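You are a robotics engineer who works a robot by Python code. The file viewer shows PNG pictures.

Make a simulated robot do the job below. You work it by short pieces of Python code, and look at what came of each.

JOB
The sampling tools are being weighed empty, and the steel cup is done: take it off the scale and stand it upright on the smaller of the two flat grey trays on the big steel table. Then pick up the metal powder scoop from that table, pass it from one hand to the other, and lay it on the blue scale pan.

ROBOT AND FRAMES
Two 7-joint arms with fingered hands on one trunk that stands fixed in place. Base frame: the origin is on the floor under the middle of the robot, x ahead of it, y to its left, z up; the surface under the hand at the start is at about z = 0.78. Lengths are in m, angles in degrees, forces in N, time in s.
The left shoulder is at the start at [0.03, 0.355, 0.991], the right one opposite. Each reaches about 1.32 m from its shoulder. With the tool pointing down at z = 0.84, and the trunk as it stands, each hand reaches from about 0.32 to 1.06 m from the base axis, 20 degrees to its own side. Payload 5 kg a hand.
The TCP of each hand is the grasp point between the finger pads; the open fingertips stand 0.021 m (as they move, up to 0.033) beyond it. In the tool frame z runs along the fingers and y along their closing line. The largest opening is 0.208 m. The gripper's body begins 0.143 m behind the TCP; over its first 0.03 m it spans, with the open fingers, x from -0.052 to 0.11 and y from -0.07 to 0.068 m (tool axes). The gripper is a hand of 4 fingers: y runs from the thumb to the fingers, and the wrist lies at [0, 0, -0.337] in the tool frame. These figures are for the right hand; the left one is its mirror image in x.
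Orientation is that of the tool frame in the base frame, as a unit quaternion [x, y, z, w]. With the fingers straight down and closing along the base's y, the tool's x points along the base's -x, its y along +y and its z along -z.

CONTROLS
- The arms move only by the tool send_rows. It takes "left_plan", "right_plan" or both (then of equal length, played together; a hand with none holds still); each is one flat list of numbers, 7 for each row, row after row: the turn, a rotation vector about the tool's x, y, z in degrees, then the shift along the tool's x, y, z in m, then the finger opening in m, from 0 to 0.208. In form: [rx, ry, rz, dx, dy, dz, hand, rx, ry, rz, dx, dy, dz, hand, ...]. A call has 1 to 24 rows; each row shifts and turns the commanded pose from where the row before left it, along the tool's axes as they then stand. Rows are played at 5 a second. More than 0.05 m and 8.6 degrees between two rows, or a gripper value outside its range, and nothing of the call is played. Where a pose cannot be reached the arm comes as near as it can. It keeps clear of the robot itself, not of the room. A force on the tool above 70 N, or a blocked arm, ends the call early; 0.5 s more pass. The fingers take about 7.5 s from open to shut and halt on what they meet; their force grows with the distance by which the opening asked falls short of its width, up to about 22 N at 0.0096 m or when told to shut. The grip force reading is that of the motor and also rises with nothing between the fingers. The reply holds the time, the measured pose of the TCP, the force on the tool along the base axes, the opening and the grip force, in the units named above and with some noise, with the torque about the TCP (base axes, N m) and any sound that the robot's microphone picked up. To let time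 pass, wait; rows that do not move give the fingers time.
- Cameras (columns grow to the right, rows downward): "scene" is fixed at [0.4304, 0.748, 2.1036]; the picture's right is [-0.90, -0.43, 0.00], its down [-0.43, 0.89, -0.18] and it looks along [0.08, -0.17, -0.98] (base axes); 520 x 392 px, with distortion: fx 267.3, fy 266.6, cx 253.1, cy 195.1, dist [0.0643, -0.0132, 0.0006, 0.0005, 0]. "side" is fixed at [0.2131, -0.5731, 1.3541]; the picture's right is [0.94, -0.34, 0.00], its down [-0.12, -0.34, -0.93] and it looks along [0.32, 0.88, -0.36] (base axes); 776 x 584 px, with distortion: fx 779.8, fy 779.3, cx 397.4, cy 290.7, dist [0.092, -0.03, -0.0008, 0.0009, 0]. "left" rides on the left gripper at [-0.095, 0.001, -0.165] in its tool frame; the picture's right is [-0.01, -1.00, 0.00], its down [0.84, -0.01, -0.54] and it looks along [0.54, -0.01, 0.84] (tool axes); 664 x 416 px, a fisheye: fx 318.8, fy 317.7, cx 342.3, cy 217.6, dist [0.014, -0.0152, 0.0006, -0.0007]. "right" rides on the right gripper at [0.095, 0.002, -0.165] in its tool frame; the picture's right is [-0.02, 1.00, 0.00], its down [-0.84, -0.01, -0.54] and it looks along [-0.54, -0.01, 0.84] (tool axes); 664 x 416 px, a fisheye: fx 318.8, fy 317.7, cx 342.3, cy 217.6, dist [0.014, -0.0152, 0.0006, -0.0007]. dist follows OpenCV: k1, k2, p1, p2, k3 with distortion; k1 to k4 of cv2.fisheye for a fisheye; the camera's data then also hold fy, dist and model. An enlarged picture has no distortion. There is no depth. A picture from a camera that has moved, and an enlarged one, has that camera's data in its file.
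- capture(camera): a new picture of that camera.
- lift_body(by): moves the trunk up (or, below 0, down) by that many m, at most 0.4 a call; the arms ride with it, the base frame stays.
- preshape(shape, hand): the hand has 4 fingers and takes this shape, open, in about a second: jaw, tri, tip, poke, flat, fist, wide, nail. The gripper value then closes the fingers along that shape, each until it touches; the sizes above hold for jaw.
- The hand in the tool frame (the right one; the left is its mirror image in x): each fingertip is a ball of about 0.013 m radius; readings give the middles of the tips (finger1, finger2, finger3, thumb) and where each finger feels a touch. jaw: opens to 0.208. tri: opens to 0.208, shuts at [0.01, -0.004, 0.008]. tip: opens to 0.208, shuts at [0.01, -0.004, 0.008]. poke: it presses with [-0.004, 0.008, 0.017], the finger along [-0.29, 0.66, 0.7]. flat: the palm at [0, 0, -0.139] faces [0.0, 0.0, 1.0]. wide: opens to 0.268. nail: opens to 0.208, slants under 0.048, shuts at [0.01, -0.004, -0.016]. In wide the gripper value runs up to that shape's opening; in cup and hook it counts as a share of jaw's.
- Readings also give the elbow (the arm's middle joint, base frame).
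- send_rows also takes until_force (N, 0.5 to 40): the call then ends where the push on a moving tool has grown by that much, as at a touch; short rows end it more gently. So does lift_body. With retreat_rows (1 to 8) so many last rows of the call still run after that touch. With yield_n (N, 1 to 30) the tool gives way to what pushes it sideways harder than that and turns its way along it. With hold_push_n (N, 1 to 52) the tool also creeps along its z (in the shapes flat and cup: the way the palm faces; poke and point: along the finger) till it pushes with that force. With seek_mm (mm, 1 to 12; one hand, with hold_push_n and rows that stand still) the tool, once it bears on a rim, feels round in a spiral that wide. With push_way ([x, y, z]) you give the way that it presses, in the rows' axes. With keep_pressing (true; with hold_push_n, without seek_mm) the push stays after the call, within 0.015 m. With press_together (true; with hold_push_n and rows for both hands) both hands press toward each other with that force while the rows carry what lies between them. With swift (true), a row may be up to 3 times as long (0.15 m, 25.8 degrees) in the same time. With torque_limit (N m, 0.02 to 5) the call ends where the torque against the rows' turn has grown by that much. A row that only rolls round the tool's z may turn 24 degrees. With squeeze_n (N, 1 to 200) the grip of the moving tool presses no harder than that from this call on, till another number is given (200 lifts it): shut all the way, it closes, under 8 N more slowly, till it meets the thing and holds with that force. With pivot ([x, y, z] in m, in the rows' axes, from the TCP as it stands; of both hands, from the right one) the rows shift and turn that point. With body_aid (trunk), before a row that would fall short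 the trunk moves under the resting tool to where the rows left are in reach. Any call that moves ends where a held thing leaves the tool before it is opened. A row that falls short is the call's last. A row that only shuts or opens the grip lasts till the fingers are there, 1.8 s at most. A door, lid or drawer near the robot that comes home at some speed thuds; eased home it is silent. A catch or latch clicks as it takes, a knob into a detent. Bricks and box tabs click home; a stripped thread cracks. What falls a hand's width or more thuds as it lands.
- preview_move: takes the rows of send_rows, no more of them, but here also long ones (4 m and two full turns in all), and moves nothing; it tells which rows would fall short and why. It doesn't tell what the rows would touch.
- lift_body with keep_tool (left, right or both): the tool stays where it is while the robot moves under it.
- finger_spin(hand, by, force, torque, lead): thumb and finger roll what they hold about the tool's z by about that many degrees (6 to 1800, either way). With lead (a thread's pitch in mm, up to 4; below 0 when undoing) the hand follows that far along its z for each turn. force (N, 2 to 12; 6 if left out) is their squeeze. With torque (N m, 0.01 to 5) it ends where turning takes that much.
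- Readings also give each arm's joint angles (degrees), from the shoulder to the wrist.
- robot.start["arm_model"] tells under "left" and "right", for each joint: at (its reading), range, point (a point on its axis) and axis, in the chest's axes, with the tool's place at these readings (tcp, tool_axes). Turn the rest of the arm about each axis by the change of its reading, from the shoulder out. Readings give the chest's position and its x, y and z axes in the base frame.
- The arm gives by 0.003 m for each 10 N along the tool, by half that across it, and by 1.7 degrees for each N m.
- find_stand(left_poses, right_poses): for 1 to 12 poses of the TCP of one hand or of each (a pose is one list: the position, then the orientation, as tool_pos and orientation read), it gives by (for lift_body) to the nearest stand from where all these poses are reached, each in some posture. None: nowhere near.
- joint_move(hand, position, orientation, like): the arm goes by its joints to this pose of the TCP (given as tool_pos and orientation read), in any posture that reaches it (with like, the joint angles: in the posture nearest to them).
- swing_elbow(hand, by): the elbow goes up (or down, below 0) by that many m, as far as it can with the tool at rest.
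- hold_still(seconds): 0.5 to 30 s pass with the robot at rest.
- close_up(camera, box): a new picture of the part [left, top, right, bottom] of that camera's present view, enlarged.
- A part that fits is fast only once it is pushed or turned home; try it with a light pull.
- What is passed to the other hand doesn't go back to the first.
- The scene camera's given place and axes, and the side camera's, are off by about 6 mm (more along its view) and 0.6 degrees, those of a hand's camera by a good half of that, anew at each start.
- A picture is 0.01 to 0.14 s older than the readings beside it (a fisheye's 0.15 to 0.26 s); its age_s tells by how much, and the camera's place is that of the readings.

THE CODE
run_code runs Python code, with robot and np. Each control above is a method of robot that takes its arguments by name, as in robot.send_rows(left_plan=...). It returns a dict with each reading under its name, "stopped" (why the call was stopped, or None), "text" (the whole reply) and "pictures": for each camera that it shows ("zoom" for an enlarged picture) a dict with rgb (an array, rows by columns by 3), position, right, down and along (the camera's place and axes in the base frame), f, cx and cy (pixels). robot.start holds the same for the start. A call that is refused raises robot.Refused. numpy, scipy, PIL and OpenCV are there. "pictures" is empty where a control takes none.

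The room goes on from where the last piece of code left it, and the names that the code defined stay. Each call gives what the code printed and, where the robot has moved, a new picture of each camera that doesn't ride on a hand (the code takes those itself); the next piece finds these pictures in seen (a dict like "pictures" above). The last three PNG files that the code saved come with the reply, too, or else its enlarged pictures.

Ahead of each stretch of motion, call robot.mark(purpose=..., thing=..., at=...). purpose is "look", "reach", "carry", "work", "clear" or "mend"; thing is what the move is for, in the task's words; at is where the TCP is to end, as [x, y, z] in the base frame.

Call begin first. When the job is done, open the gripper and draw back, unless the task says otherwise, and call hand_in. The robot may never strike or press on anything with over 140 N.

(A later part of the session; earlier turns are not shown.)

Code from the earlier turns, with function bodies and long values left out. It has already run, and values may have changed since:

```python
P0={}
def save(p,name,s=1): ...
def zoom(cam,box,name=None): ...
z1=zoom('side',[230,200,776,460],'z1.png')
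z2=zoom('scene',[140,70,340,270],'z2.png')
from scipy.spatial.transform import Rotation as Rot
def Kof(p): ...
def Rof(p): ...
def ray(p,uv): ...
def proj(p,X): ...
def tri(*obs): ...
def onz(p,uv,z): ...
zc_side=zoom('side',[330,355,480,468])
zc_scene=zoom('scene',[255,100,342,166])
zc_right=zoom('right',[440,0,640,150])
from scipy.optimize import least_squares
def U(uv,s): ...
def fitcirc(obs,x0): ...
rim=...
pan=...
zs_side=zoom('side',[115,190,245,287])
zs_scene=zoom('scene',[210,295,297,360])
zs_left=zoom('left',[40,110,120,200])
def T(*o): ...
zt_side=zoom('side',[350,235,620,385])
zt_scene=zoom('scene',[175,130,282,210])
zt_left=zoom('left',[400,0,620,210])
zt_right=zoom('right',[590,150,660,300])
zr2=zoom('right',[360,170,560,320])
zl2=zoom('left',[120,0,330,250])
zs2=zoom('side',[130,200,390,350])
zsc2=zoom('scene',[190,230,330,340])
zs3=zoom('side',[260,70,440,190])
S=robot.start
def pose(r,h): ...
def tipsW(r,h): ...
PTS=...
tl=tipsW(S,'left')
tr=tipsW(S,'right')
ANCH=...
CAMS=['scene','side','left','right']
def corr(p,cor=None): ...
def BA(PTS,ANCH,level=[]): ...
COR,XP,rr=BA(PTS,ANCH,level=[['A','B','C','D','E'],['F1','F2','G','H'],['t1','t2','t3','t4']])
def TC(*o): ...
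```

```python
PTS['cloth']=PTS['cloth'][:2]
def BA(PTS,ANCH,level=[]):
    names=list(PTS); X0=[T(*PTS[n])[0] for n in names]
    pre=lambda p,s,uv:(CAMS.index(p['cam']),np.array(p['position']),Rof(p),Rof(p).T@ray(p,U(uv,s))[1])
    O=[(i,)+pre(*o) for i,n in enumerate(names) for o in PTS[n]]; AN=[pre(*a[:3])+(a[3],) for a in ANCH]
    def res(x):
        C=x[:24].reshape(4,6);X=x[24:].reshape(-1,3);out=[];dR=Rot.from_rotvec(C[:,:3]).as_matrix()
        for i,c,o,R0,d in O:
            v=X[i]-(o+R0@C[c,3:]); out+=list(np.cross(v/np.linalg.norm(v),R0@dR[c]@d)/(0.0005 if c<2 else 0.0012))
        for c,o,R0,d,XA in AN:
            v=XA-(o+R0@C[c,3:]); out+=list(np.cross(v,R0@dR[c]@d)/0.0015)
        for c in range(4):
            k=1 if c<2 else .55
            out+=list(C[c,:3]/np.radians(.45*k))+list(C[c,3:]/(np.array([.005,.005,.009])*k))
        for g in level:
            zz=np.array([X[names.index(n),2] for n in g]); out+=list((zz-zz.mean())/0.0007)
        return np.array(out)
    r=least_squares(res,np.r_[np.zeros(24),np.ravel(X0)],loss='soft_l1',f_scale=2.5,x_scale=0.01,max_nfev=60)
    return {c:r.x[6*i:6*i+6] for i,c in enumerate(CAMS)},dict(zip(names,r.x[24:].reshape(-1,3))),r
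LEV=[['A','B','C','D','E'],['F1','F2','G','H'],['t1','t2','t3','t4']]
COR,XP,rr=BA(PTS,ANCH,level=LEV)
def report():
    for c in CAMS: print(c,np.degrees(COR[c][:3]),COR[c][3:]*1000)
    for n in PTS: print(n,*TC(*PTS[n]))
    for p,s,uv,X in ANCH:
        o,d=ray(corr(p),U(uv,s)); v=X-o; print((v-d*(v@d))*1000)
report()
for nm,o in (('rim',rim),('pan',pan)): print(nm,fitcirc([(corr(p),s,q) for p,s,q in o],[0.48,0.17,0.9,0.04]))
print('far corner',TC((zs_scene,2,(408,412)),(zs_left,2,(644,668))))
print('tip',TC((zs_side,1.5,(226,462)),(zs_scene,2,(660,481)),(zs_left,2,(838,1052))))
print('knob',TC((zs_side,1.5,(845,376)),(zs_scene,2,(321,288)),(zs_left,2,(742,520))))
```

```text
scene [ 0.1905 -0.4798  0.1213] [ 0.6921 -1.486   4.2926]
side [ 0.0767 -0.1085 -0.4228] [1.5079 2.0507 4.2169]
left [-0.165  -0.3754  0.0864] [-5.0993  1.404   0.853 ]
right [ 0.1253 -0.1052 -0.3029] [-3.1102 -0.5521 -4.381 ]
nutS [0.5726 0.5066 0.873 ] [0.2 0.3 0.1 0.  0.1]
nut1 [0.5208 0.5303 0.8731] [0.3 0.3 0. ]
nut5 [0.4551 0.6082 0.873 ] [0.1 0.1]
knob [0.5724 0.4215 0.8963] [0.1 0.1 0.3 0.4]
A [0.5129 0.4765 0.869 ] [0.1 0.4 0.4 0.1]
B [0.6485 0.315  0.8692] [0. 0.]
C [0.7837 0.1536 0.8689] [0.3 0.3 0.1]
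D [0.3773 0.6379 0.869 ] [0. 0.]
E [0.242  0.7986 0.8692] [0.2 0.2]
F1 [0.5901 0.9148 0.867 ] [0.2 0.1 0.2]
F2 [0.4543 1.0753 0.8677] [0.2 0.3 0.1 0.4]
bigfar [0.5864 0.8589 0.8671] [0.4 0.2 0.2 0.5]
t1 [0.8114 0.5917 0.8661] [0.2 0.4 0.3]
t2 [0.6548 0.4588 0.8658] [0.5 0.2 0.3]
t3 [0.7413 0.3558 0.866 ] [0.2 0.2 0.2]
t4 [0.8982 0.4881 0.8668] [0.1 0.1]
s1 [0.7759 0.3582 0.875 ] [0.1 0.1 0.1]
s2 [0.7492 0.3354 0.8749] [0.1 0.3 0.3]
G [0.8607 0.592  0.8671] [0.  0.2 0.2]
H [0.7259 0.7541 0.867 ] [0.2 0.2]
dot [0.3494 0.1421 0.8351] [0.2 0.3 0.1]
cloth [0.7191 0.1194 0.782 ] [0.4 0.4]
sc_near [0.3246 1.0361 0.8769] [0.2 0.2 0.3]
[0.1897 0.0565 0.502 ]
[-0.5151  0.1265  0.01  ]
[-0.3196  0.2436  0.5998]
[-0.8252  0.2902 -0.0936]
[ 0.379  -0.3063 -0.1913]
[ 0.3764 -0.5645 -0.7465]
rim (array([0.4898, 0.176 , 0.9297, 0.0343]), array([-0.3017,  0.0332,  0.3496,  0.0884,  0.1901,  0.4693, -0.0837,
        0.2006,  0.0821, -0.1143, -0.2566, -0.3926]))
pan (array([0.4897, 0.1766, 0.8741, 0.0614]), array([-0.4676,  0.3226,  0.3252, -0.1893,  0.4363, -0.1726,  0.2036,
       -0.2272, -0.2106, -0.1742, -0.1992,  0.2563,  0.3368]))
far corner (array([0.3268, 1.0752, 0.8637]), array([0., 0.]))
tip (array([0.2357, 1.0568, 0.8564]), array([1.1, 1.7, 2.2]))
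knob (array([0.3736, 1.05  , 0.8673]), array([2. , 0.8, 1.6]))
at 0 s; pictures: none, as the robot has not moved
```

```python
from scipy.spatial.transform import Slerp
from math import comb
RD=Rot.from_quat([0,1,0,0])
def down(yaw,tilt=0,roll=0): return Rot.from_euler('z',yaw,degrees=True)*RD*Rot.from_euler('x',roll,degrees=True)*Rot.from_euler('y',tilt,degrees=True)
def ease(n,a=0.25):
    t=(np.arange(n*20)+.5)/(n*20); v=np.clip(np.minimum(t,1-t)/a,0,1); v=np.sin(v*np.pi/2)
    s=np.cumsum(v)/v.sum(); return s[19::20]
def bez(ctrl,s):
    C=np.array(ctrl,float);k=len(C)-1;t=np.linspace(0,1,400)
    B=sum(comb(k,i)*np.outer(t**i*(1-t)**(k-i),C[i]) for i in range(k+1))
    L=np.r_[0,np.cumsum(np.linalg.norm(np.diff(B,axis=0),axis=1))]+1e-12*t
    return np.stack([np.interp(s*L[-1],L,B[:,j]) for j in range(3)],1)
def path(p0,R0,ctrl,R1,n,g,rot=(0,1)):
    s=ease(n); Pp=bez([p0]+list(ctrl),s); u=np.clip((s-rot[0])/(rot[1]-rot[0]),0,1)
    Rs=Slerp([0,1],Rot.concatenate([R0,R1]))(u); G=np.full(n,g) if np.isscalar(g) else np.array(g)
    return [(Pp[i],Rs[i],float(G[i])) for i in range(n)]
def rows(p0,R0,W):
    out=[];p,R=p0,R0
    for q,Q,g in W:
        out+=list(np.degrees((R.inv()*Q).as_rotvec()))+list(R.inv().apply(q-p))+[g];p,R=q,Q
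    return [float(x) for x in out]
def mx(pl):
    a=np.array(pl).reshape(-1,7); return len(a),np.linalg.norm(a[:,:3],axis=1).max().round(2),np.linalg.norm(a[:,3:6],axis=1).max().round(4)
last=S
CUP=np.array([0.4898,0.1762]); TRAY=np.mean([XP[k] for k in ('t1','t2','t3','t4')],0); print(TRAY)
p,R=pose(last,'left')
W=path(p,R,[[0.50,0.25,1.09],[*CUP,1.06],[*CUP,0.975]],down(25),22,np.maximum(0.085,0.208-0.007*np.arange(1,23)))
pl=rows(p,R,W);print(mx(pl))
print(robot.preview_move(left_plan=pl)['text'])
W2=[(np.array(a),down(y),0.085) for a,y in [([*CUP,0.975],25),([*CUP,0.918],25),([*CUP,0.99],25),([TRAY[0],TRAY[1],0.99],25),([TRAY[0],TRAY[1],0.91],25),([TRAY[0],TRAY[1],1.0],25),([0.345,1.052,0.97],-3),([0.345,1.052,0.872],-3),([0.345,1.052,1.0],-3),([0.58,0.3,1.0],90)]]
print(robot.preview_move(left_plan=rows(p,R,W2)))
```

```text
[0.7765 0.4735 0.866 ]
(22, np.float64(0.0), np.float64(0.0294))
every row is in reach
left fingertips at the last pose, as now bent (base frame): [[0.467, 0.295, 0.967], [0.414, 0.27, 0.967], [0.513, 0.058, 0.967], [0.566, 0.083, 0.967]]
{'stopped': None, 'text': 'every row is in reach\nleft fingertips at the last pose, as now bent (base frame): [[0.463, 0.329, 0.992], [0.463, 0.271, 0.992], [0.697, 0.271, 0.992], [0.697, 0.329, 0.992]]', 'every row is in reach': '', 'left fingertips at the last pose, as now bent (base frame)': [[0.463, 0.329, 0.992], [0.463, 0.271, 0.992], [0.697, 0.271, 0.992], [0.697, 0.329, 0.992]], 'pictures': {}}
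at 0 s; pictures: scene, side
```

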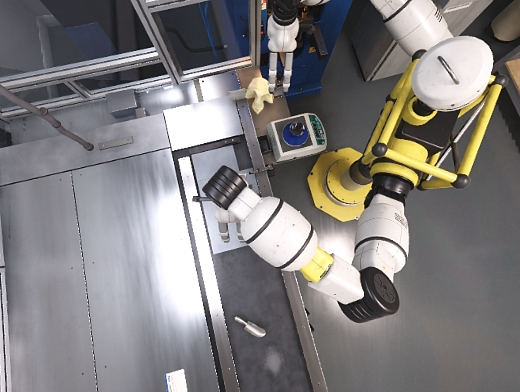

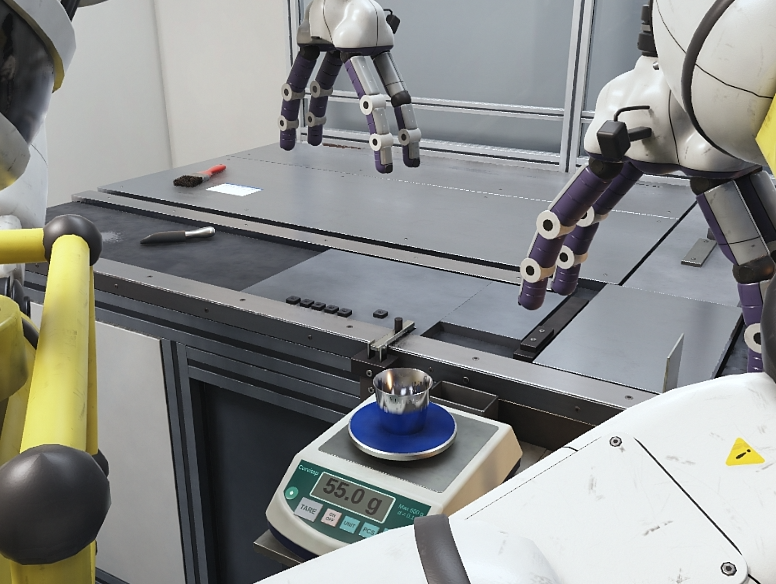

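```python
p,R=pose(last,'left')
W=path(p,R,[[0.48,0.25,1.09],[*CUP,1.06],[*CUP,0.975]],down(0),23,0.085,rot=(0,0.85))
pl=rows(p,R,W);print(mx(pl))
pv=robot.preview_move(left_plan=pl)['text'];print(pv)
assert pv.startswith('every row')
robot.mark(purpose='reach',thing='steel cup',at=[*CUP,0.918])
last=robot.send_rows(left_plan=pl);print(last['text'])
def cap(c):
    q=robot.capture(camera=c)['pictures'][c];q['cam']=c;return q
def zoom(cam,box,name=None,s=1):
    q=robot.close_up(camera=cam,box=[int(b) for b in box])['pictures']['zoom'];q['cam']=cam
    if name: save(q,name,s)
    return q
q=cap('left');save(q,'a.png',2)
zoom('side',[280,260,540,470],'b.png',1.5);
```

```text
(23, np.float64(1.57), np.float64(0.0282))
every row is in reach
left fingertips at the last pose, as now bent (base frame): [[0.519, 0.293, 0.967], [0.461, 0.293, 0.967], [0.461, 0.059, 0.967], [0.519, 0.059, 0.967]]
time_s: 5.1
left_tool_pos: [0.4908, 0.1764, 0.974]
left_orientation: [0.0, 1.0, -0.001, 0.0]
left_force: [-0.2, 0.7, 0.0]
left_moment: [-0.03, -0.03, 0.0]
left_grip_width: 0.0843
left_finger_force: 0.0
left_shape: jaw
left_fingertips: [[-0.0289, 0.0545, 0.0078], [0.0286, 0.0549, 0.0084], [0.029, -0.0547, 0.0079], [-0.0296, -0.0554, 0.0095]]
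left_joint angles: [-33.4, 146.7, 66.9, 115.0, -45.6, 83.0, -20.6]
left_elbow: [0.3044, 0.6054, 1.3439]
right_tool_pos: [0.6758, -0.0007, 1.0595]
right_orientation: [-0.217, 0.976, 0.0, 0.0]
right_force: [0.2, 0.0, 0.2]
right_moment: [-0.02, 0.03, 0.01]
right_grip_width: 0.2075
right_finger_force: 0.1
right_shape: jaw
right_fingertips: [[0.0289, 0.1161, 0.009], [-0.0289, 0.1154, 0.0088], [-0.0298, -0.1155, 0.009], [0.0283, -0.1172, 0.0081]]
right_joint angles: [116.5, 8.1, -77.0, 71.1, -71.1, 112.2, 134.4]
right_elbow: [0.4915, -0.3911, 1.2084]
left joints allow a turn about the tool's z of: [170.0, -190.0]
trunk travel left (down, up): [-0.369, 0.252]
chest position: [0.0108, -0.0002, 0.9895]
chest axes: [[0.9992, 0.0, -0.039], [0.0, 1.0, -0.0001], [0.039, 0.0001, 0.9992]]
at 5 s; pictures: scene, side, a.png, b.png
```

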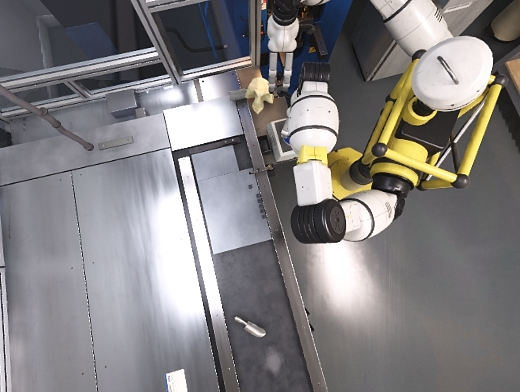

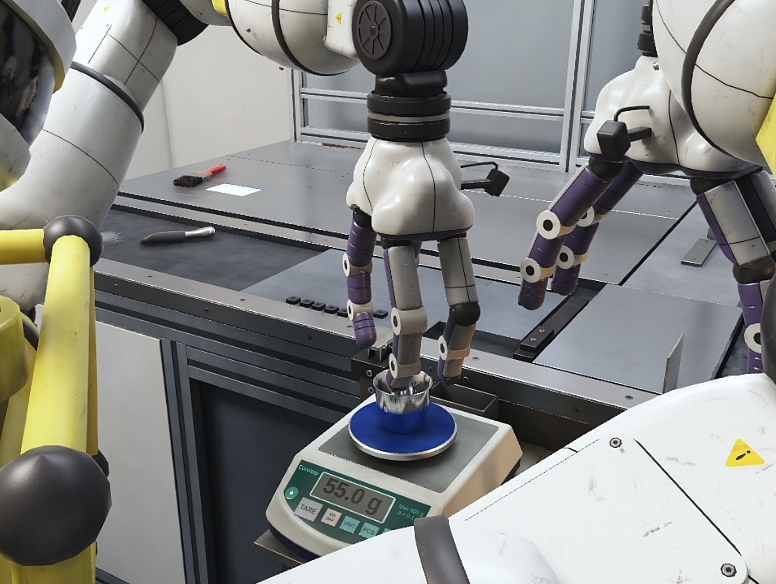

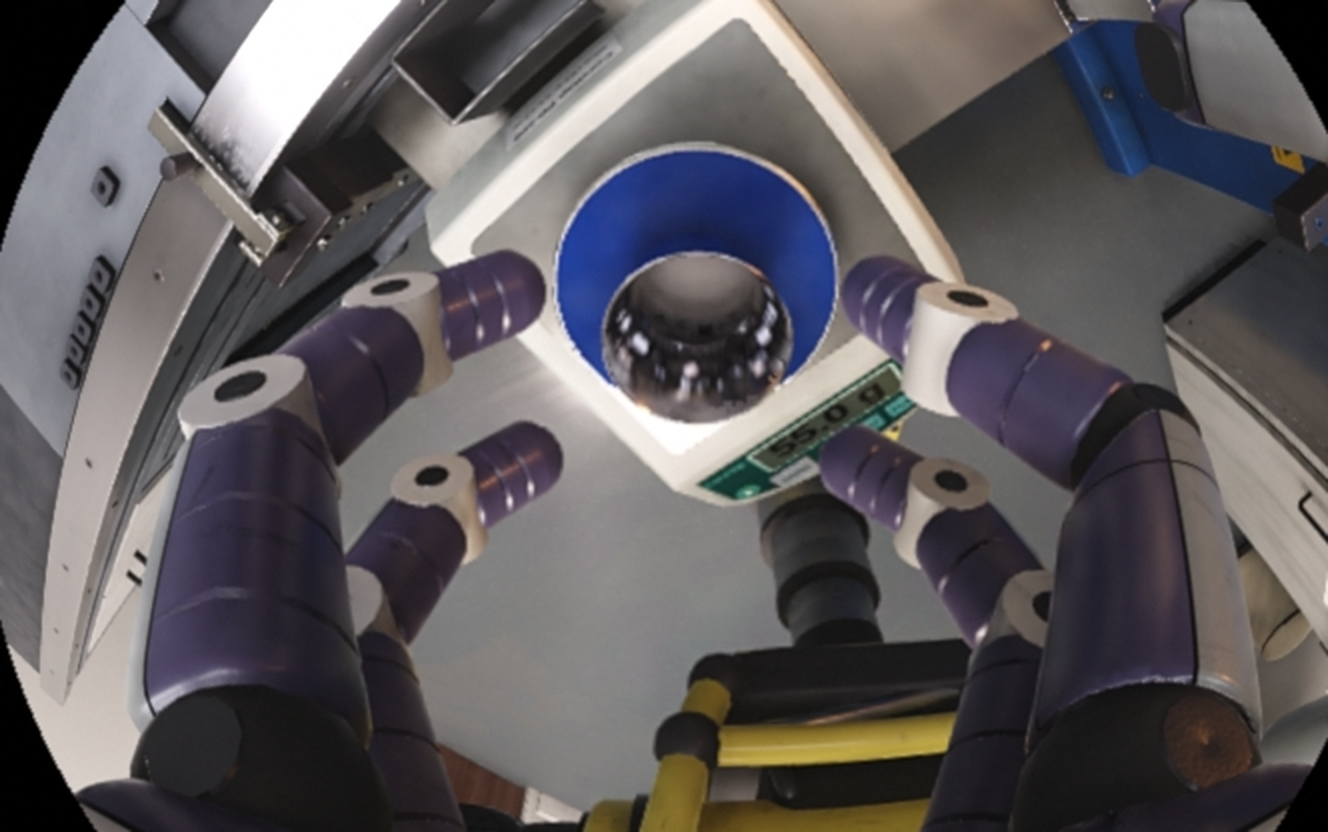

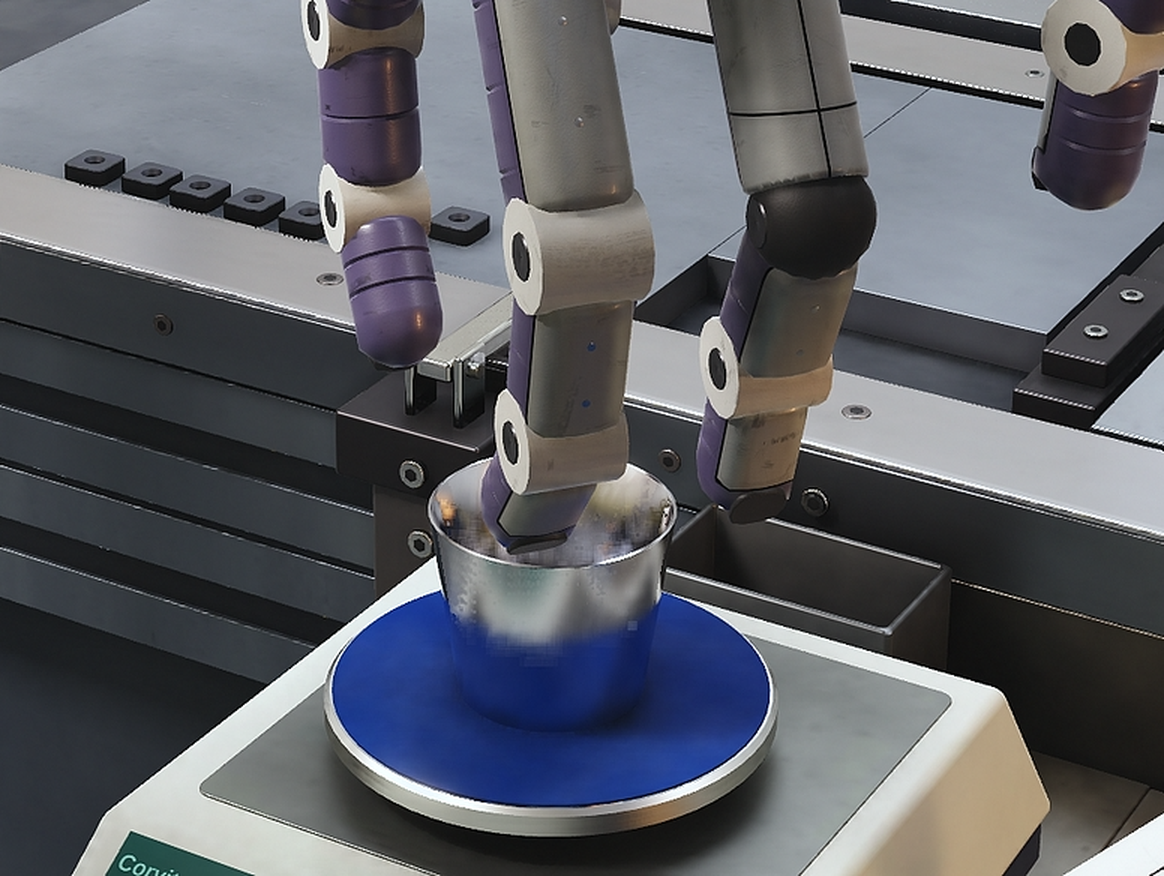

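```python
qcup=q
for uv in [(603,337),(793,337),(697,251),(698,423)]:
    X=onz(corr(q),U(uv,2),0.9297);print(X,np.linalg.norm(X[:2]-CUP))
print(proj(corr(q),tipsW(last,'left'))*2+.5)
p,R=pose(last,'left')
W=path(p,R,[[*CUP,0.920]],down(0),7,[0.08,0.078,0.075,0.072,0.07,0.068,0.066])
pl=rows(p,R,W);print(mx(pl));print(robot.preview_move(left_plan=pl)['text'])
```

```text
[0.4926 0.2111 0.9297] 0.03502351318096824
[0.4937 0.1432 0.9297] 0.03323538653139486
[0.5247 0.1782 0.9297] 0.034989115914563065
[0.4568 0.1765 0.9297] 0.03296238851825372
[[517.2938 303.7134]
 [536.726  463.2534]
 [860.6522 469.13  ]
 [890.1401 305.7097]]
(7, np.float64(0.02), np.float64(0.0094))
every row is in reach
left fingertips at the last pose, as now bent (base frame): [[0.518, 0.231, 0.913], [0.46, 0.231, 0.913], [0.459, 0.121, 0.913], [0.517, 0.121, 0.912]]
at 5 s; pictures: scene, side
```

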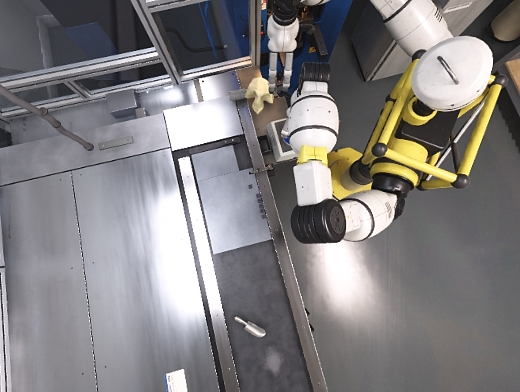

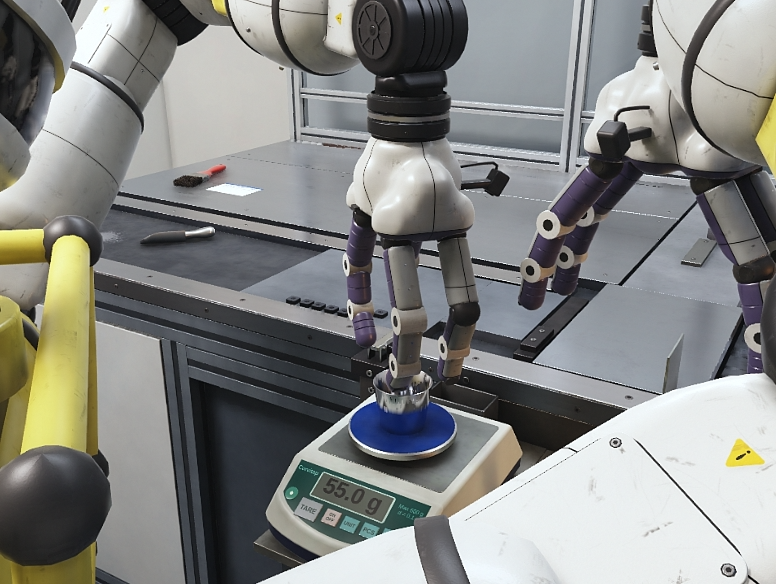

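```python
CUP=np.array([0.4903,0.1767])
def brief(r,h):
    print('stopped:',r['stopped'])
    for l in r['text'].split('\n'):
        o='right' if h=='left' else 'left' if h=='right' else 'zzz'
        if not (l.startswith(o) or l.startswith('chest') or l.startswith('trunk')): print(l)
p,R=pose(last,'left')
W=path(p,R,[[*CUP,0.920]],down(0),7,[0.08,0.078,0.075,0.072,0.068,0.064,0.060])
W+=[(W[-1][0],W[-1][1],0.030)]*2
last=robot.send_rows(left_plan=rows(p,R,W),squeeze_n=10);brief(last,'left')
q=cap('left');save(q,'a.png',2)
zoom('side',[280,300,540,540],'b.png',1.5);
```

```text
stopped: None
time_s: 7.9
left_tool_pos: [0.4905, 0.1775, 0.9211]
left_orientation: [0.0, 1.0, -0.001, 0.0]
left_force: [0.0, -0.4, 0.5]
left_mean force: [-0.04, -0.14, 0.1]
left_moment: [0.02, -0.01, -0.01]
left_grip_width: 0.035
left_finger_force: 6.7
left_shape: jaw
left_fingertips: [[-0.0283, 0.0289, 0.0081], [0.0291, 0.029, 0.0074], [0.0291, -0.029, 0.0073], [-0.03, -0.0294, 0.0081]]
left_touch: [[-0.023, 0.0214, 0.0055], [0.0226, 0.0211, 0.0063], [0.0226, -0.0206, 0.0062], [-0.0227, -0.021, 0.0071]]
left_joint angles: [-37.3, 145.8, 66.8, 119.2, -50.2, 79.5, -17.5]
left_elbow: [0.3226, 0.6137, 1.3197]
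left joints allow a turn about the tool's z of: [160.0, -190.0]
at 8 s; pictures: scene, side, a.png, b.png
```

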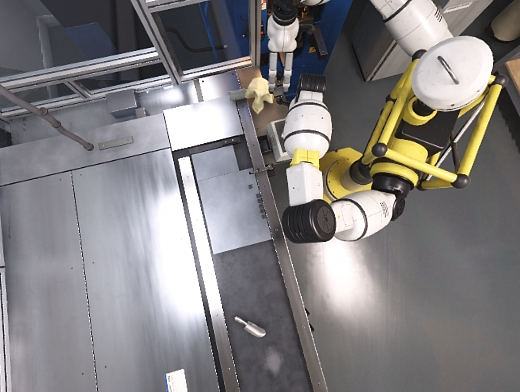

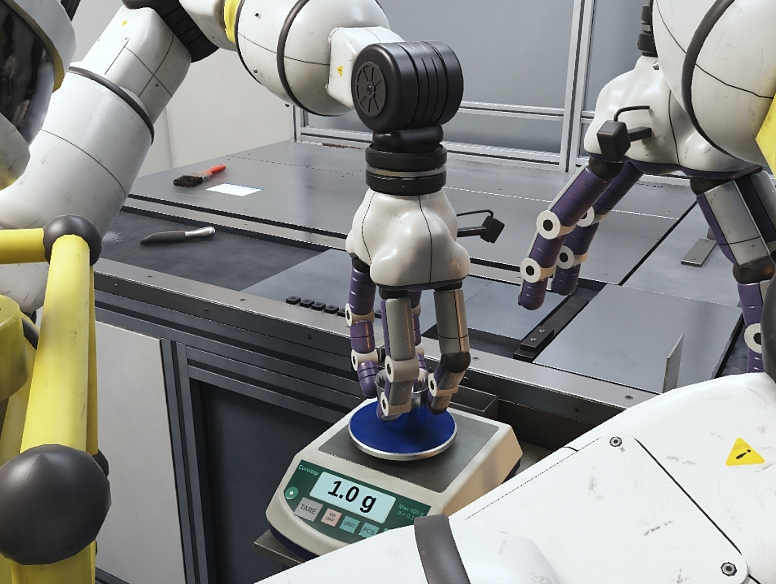

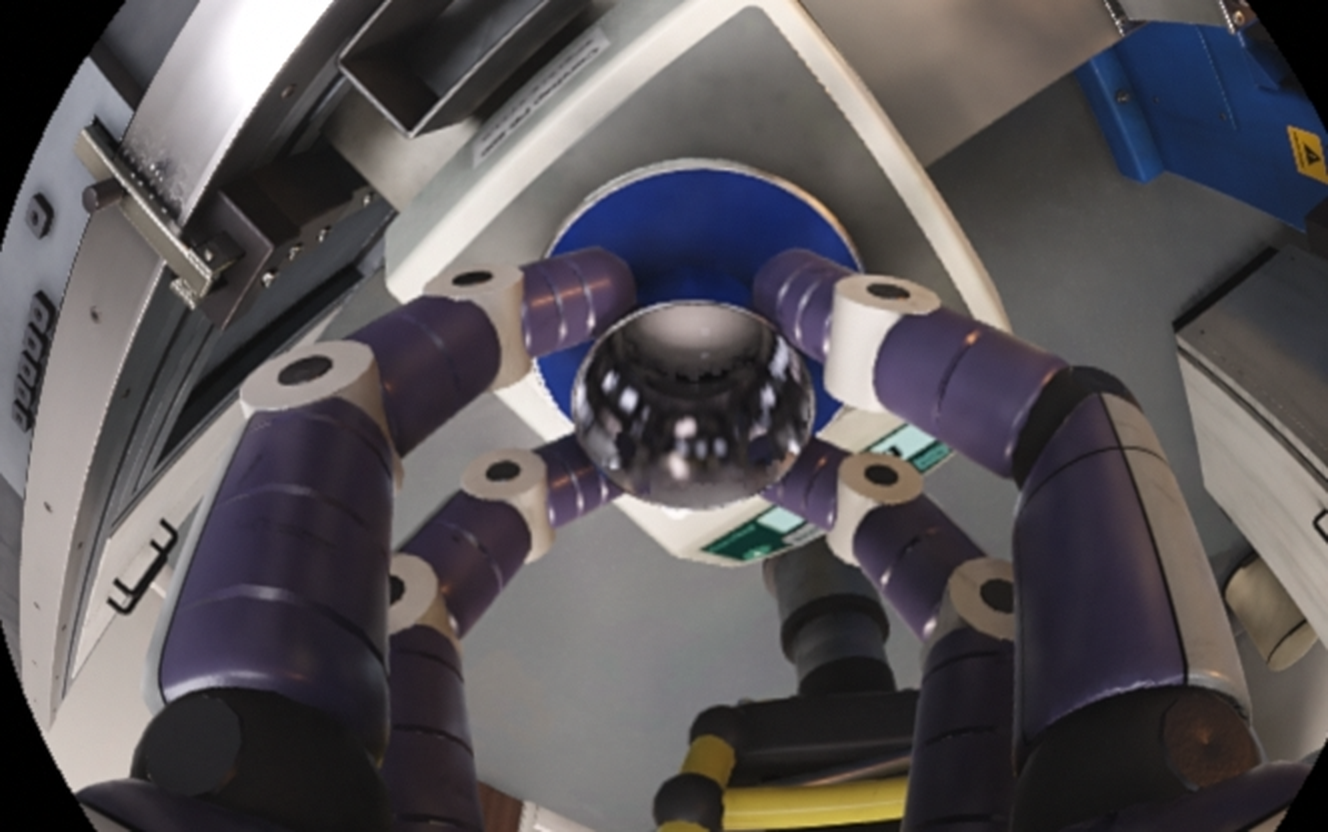

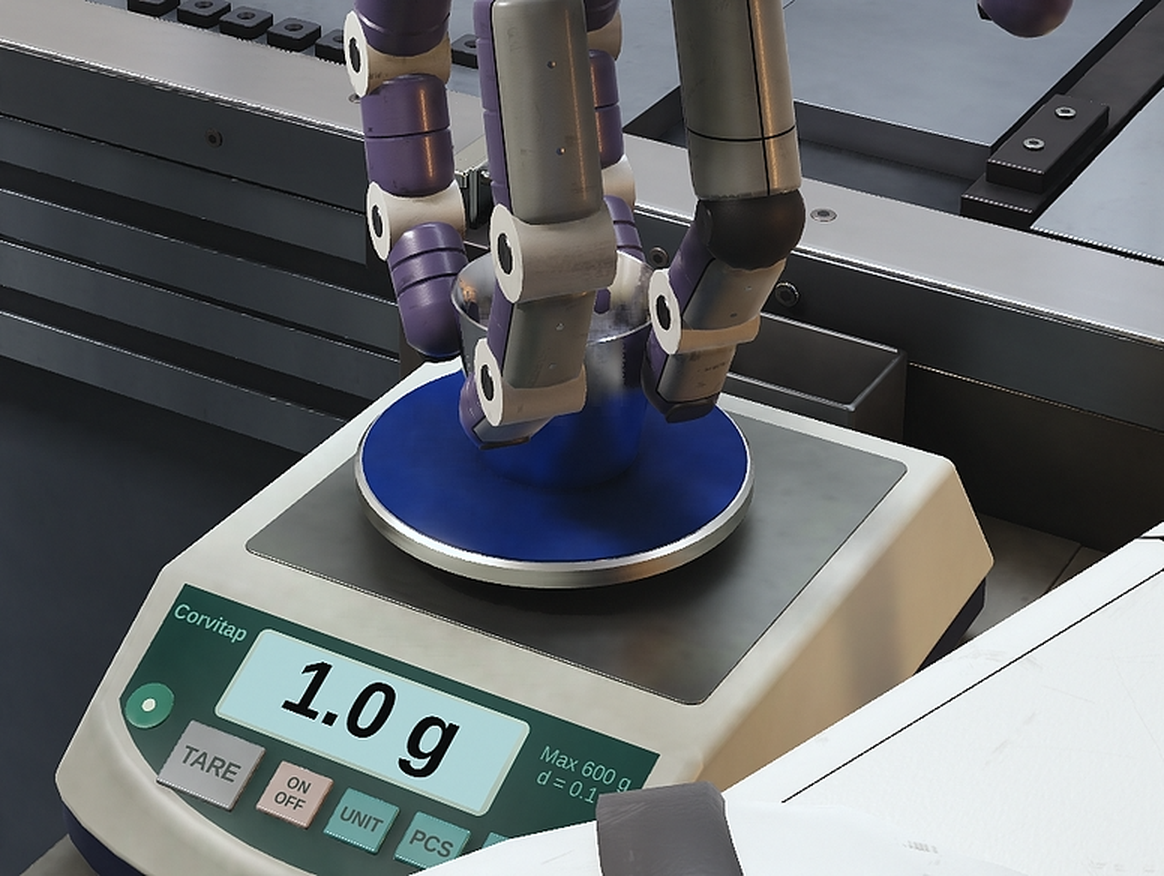

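```python
p,R=pose(last,'left')
W=path(p,R,[[*CUP,1.02],[0.52,0.23,1.03],[TRAY[0],TRAY[1],1.03],[TRAY[0],TRAY[1],1.0],[TRAY[0],TRAY[1],0.921]],down(0),21,0.027)
pl=rows(p,R,W);print(mx(pl));print(np.array([w[0] for w in W]))
pv=robot.preview_move(left_plan=pl)['text'];print(pv)
assert pv.startswith('every row')
robot.mark(purpose='carry',thing='steel cup',at=[TRAY[0],TRAY[1],0.913])
last=robot.send_rows(left_plan=pl);brief(last,'left')
q=cap('left');save(q,'a.png',2)
zoom('side',[410,230,560,350],'b.png',1.5);
```

```text
(21, np.float64(0.01), np.float64(0.0299))
[[0.4905 0.1775 0.9255]
 [0.491  0.1782 0.9385]
 [0.4938 0.1821 0.9581]
 [0.5031 0.1935 0.9791]
 [0.5191 0.2119 0.9946]
 [0.5381 0.2329 1.0042]
 [0.558  0.2544 1.0102]
 [0.5785 0.2759 1.014 ]
 [0.5992 0.2974 1.0162]
 [0.6201 0.3189 1.0171]
 [0.6411 0.3402 1.017 ]
 [0.6622 0.3614 1.0158]
 [0.6833 0.3825 1.0134]
 [0.7044 0.4033 1.0095]
 [0.7253 0.4239 1.0036]
 [0.7457 0.4438 0.9944]
 [0.7635 0.461  0.9795]
 [0.7737 0.4709 0.9583]
 [0.7763 0.4733 0.9384]
 [0.7765 0.4735 0.9254]
 [0.7765 0.4735 0.921 ]]
every row is in reach
left fingertips at the last pose, as now bent (base frame): [[0.804, 0.502, 0.914], [0.746, 0.502, 0.914], [0.746, 0.444, 0.914], [0.805, 0.444, 0.914]]
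stopped: None
time_s: 12.6
left_tool_pos: [0.7751, 0.4727, 0.9216]
left_orientation: [0.002, 1.0, 0.003, -0.001]
left_force: [0.3, -0.1, 0.2]
left_moment: [0.04, -0.01, -0.02]
left_grip_width: 0.0227
left_finger_force: 3.1
left_shape: jaw
left_fingertips: [[-0.0293, 0.0191, 0.0064], [0.0283, 0.0177, 0.006], [0.0289, -0.019, 0.0056], [-0.0299, -0.0211, 0.0069]]
left_touch: [[-0.0255, 0.0319, -0.0199], -, [0.023, -0.0323, -0.0192], -]
left_joint angles: [-49.6, 137.3, 59.6, 79.6, -63.3, 92.8, -60.0]
left_elbow: [0.3519, 0.6781, 1.2203]
left joints allow a turn about the tool's z of: [110.0, -240.0]
at 13 s; pictures: scene, side, a.png, b.png
```

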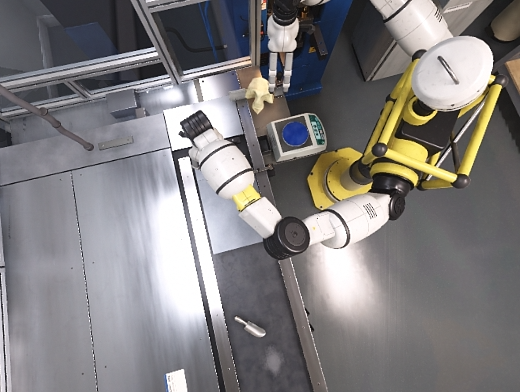

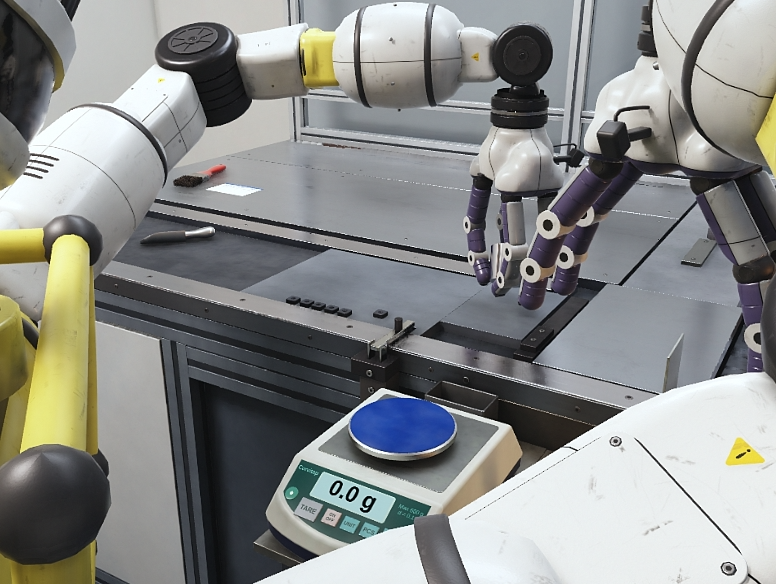

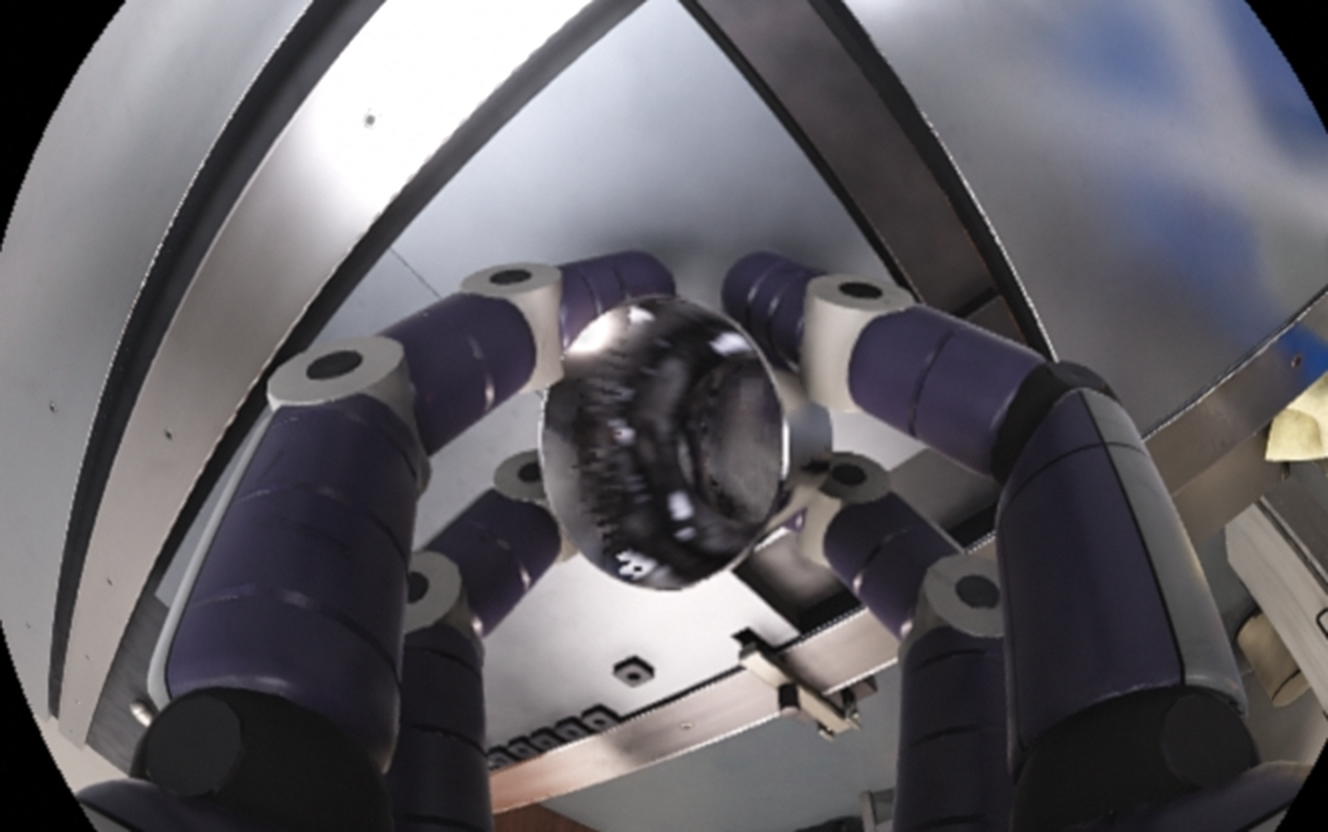

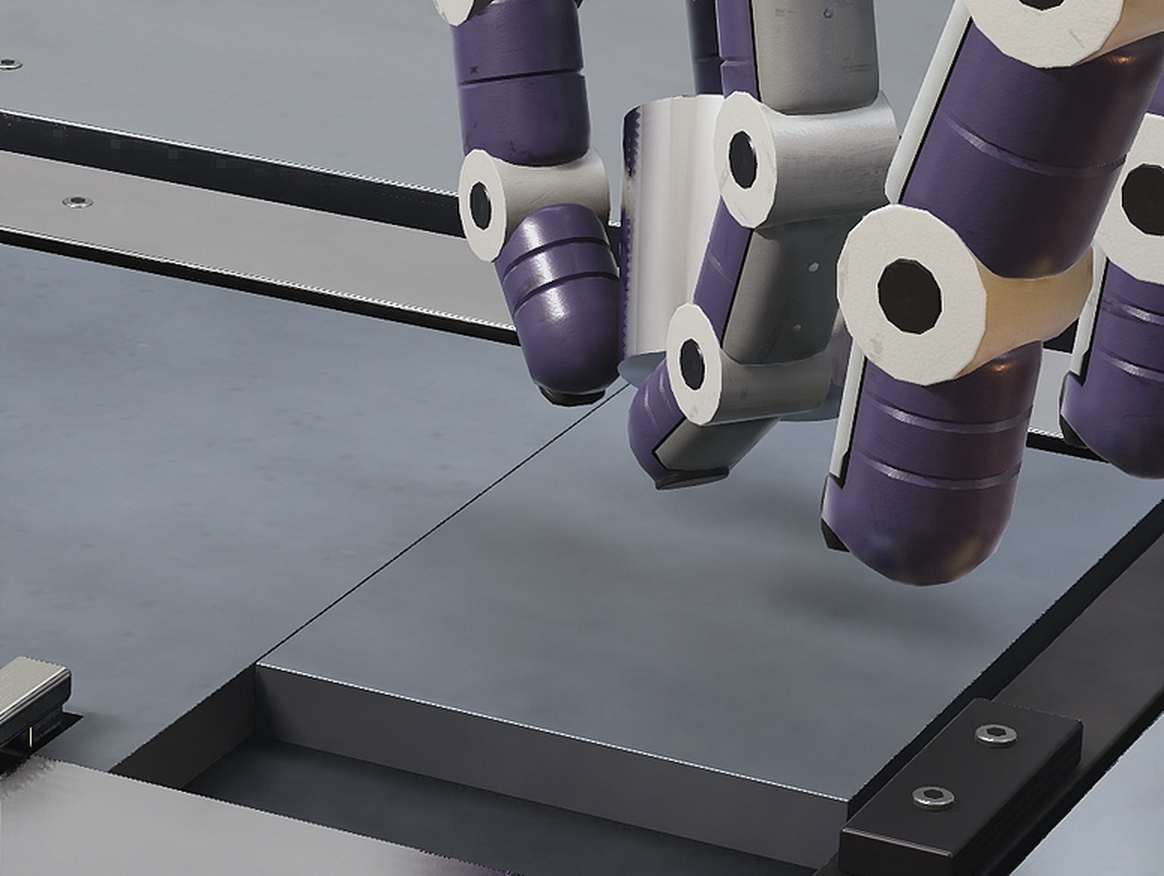

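```python
qa=zoom('left',[240,110,440,320],'a.png',2)
qb=zoom('side',[445,215,555,305],'b.png',1.5)
qr=cap('right');save(qr,'c.png',2)
print(qa['f'],qb['f'])
```

```text
934.7 5060.4
at 14 s; pictures: a.png, b.png, c.png
```

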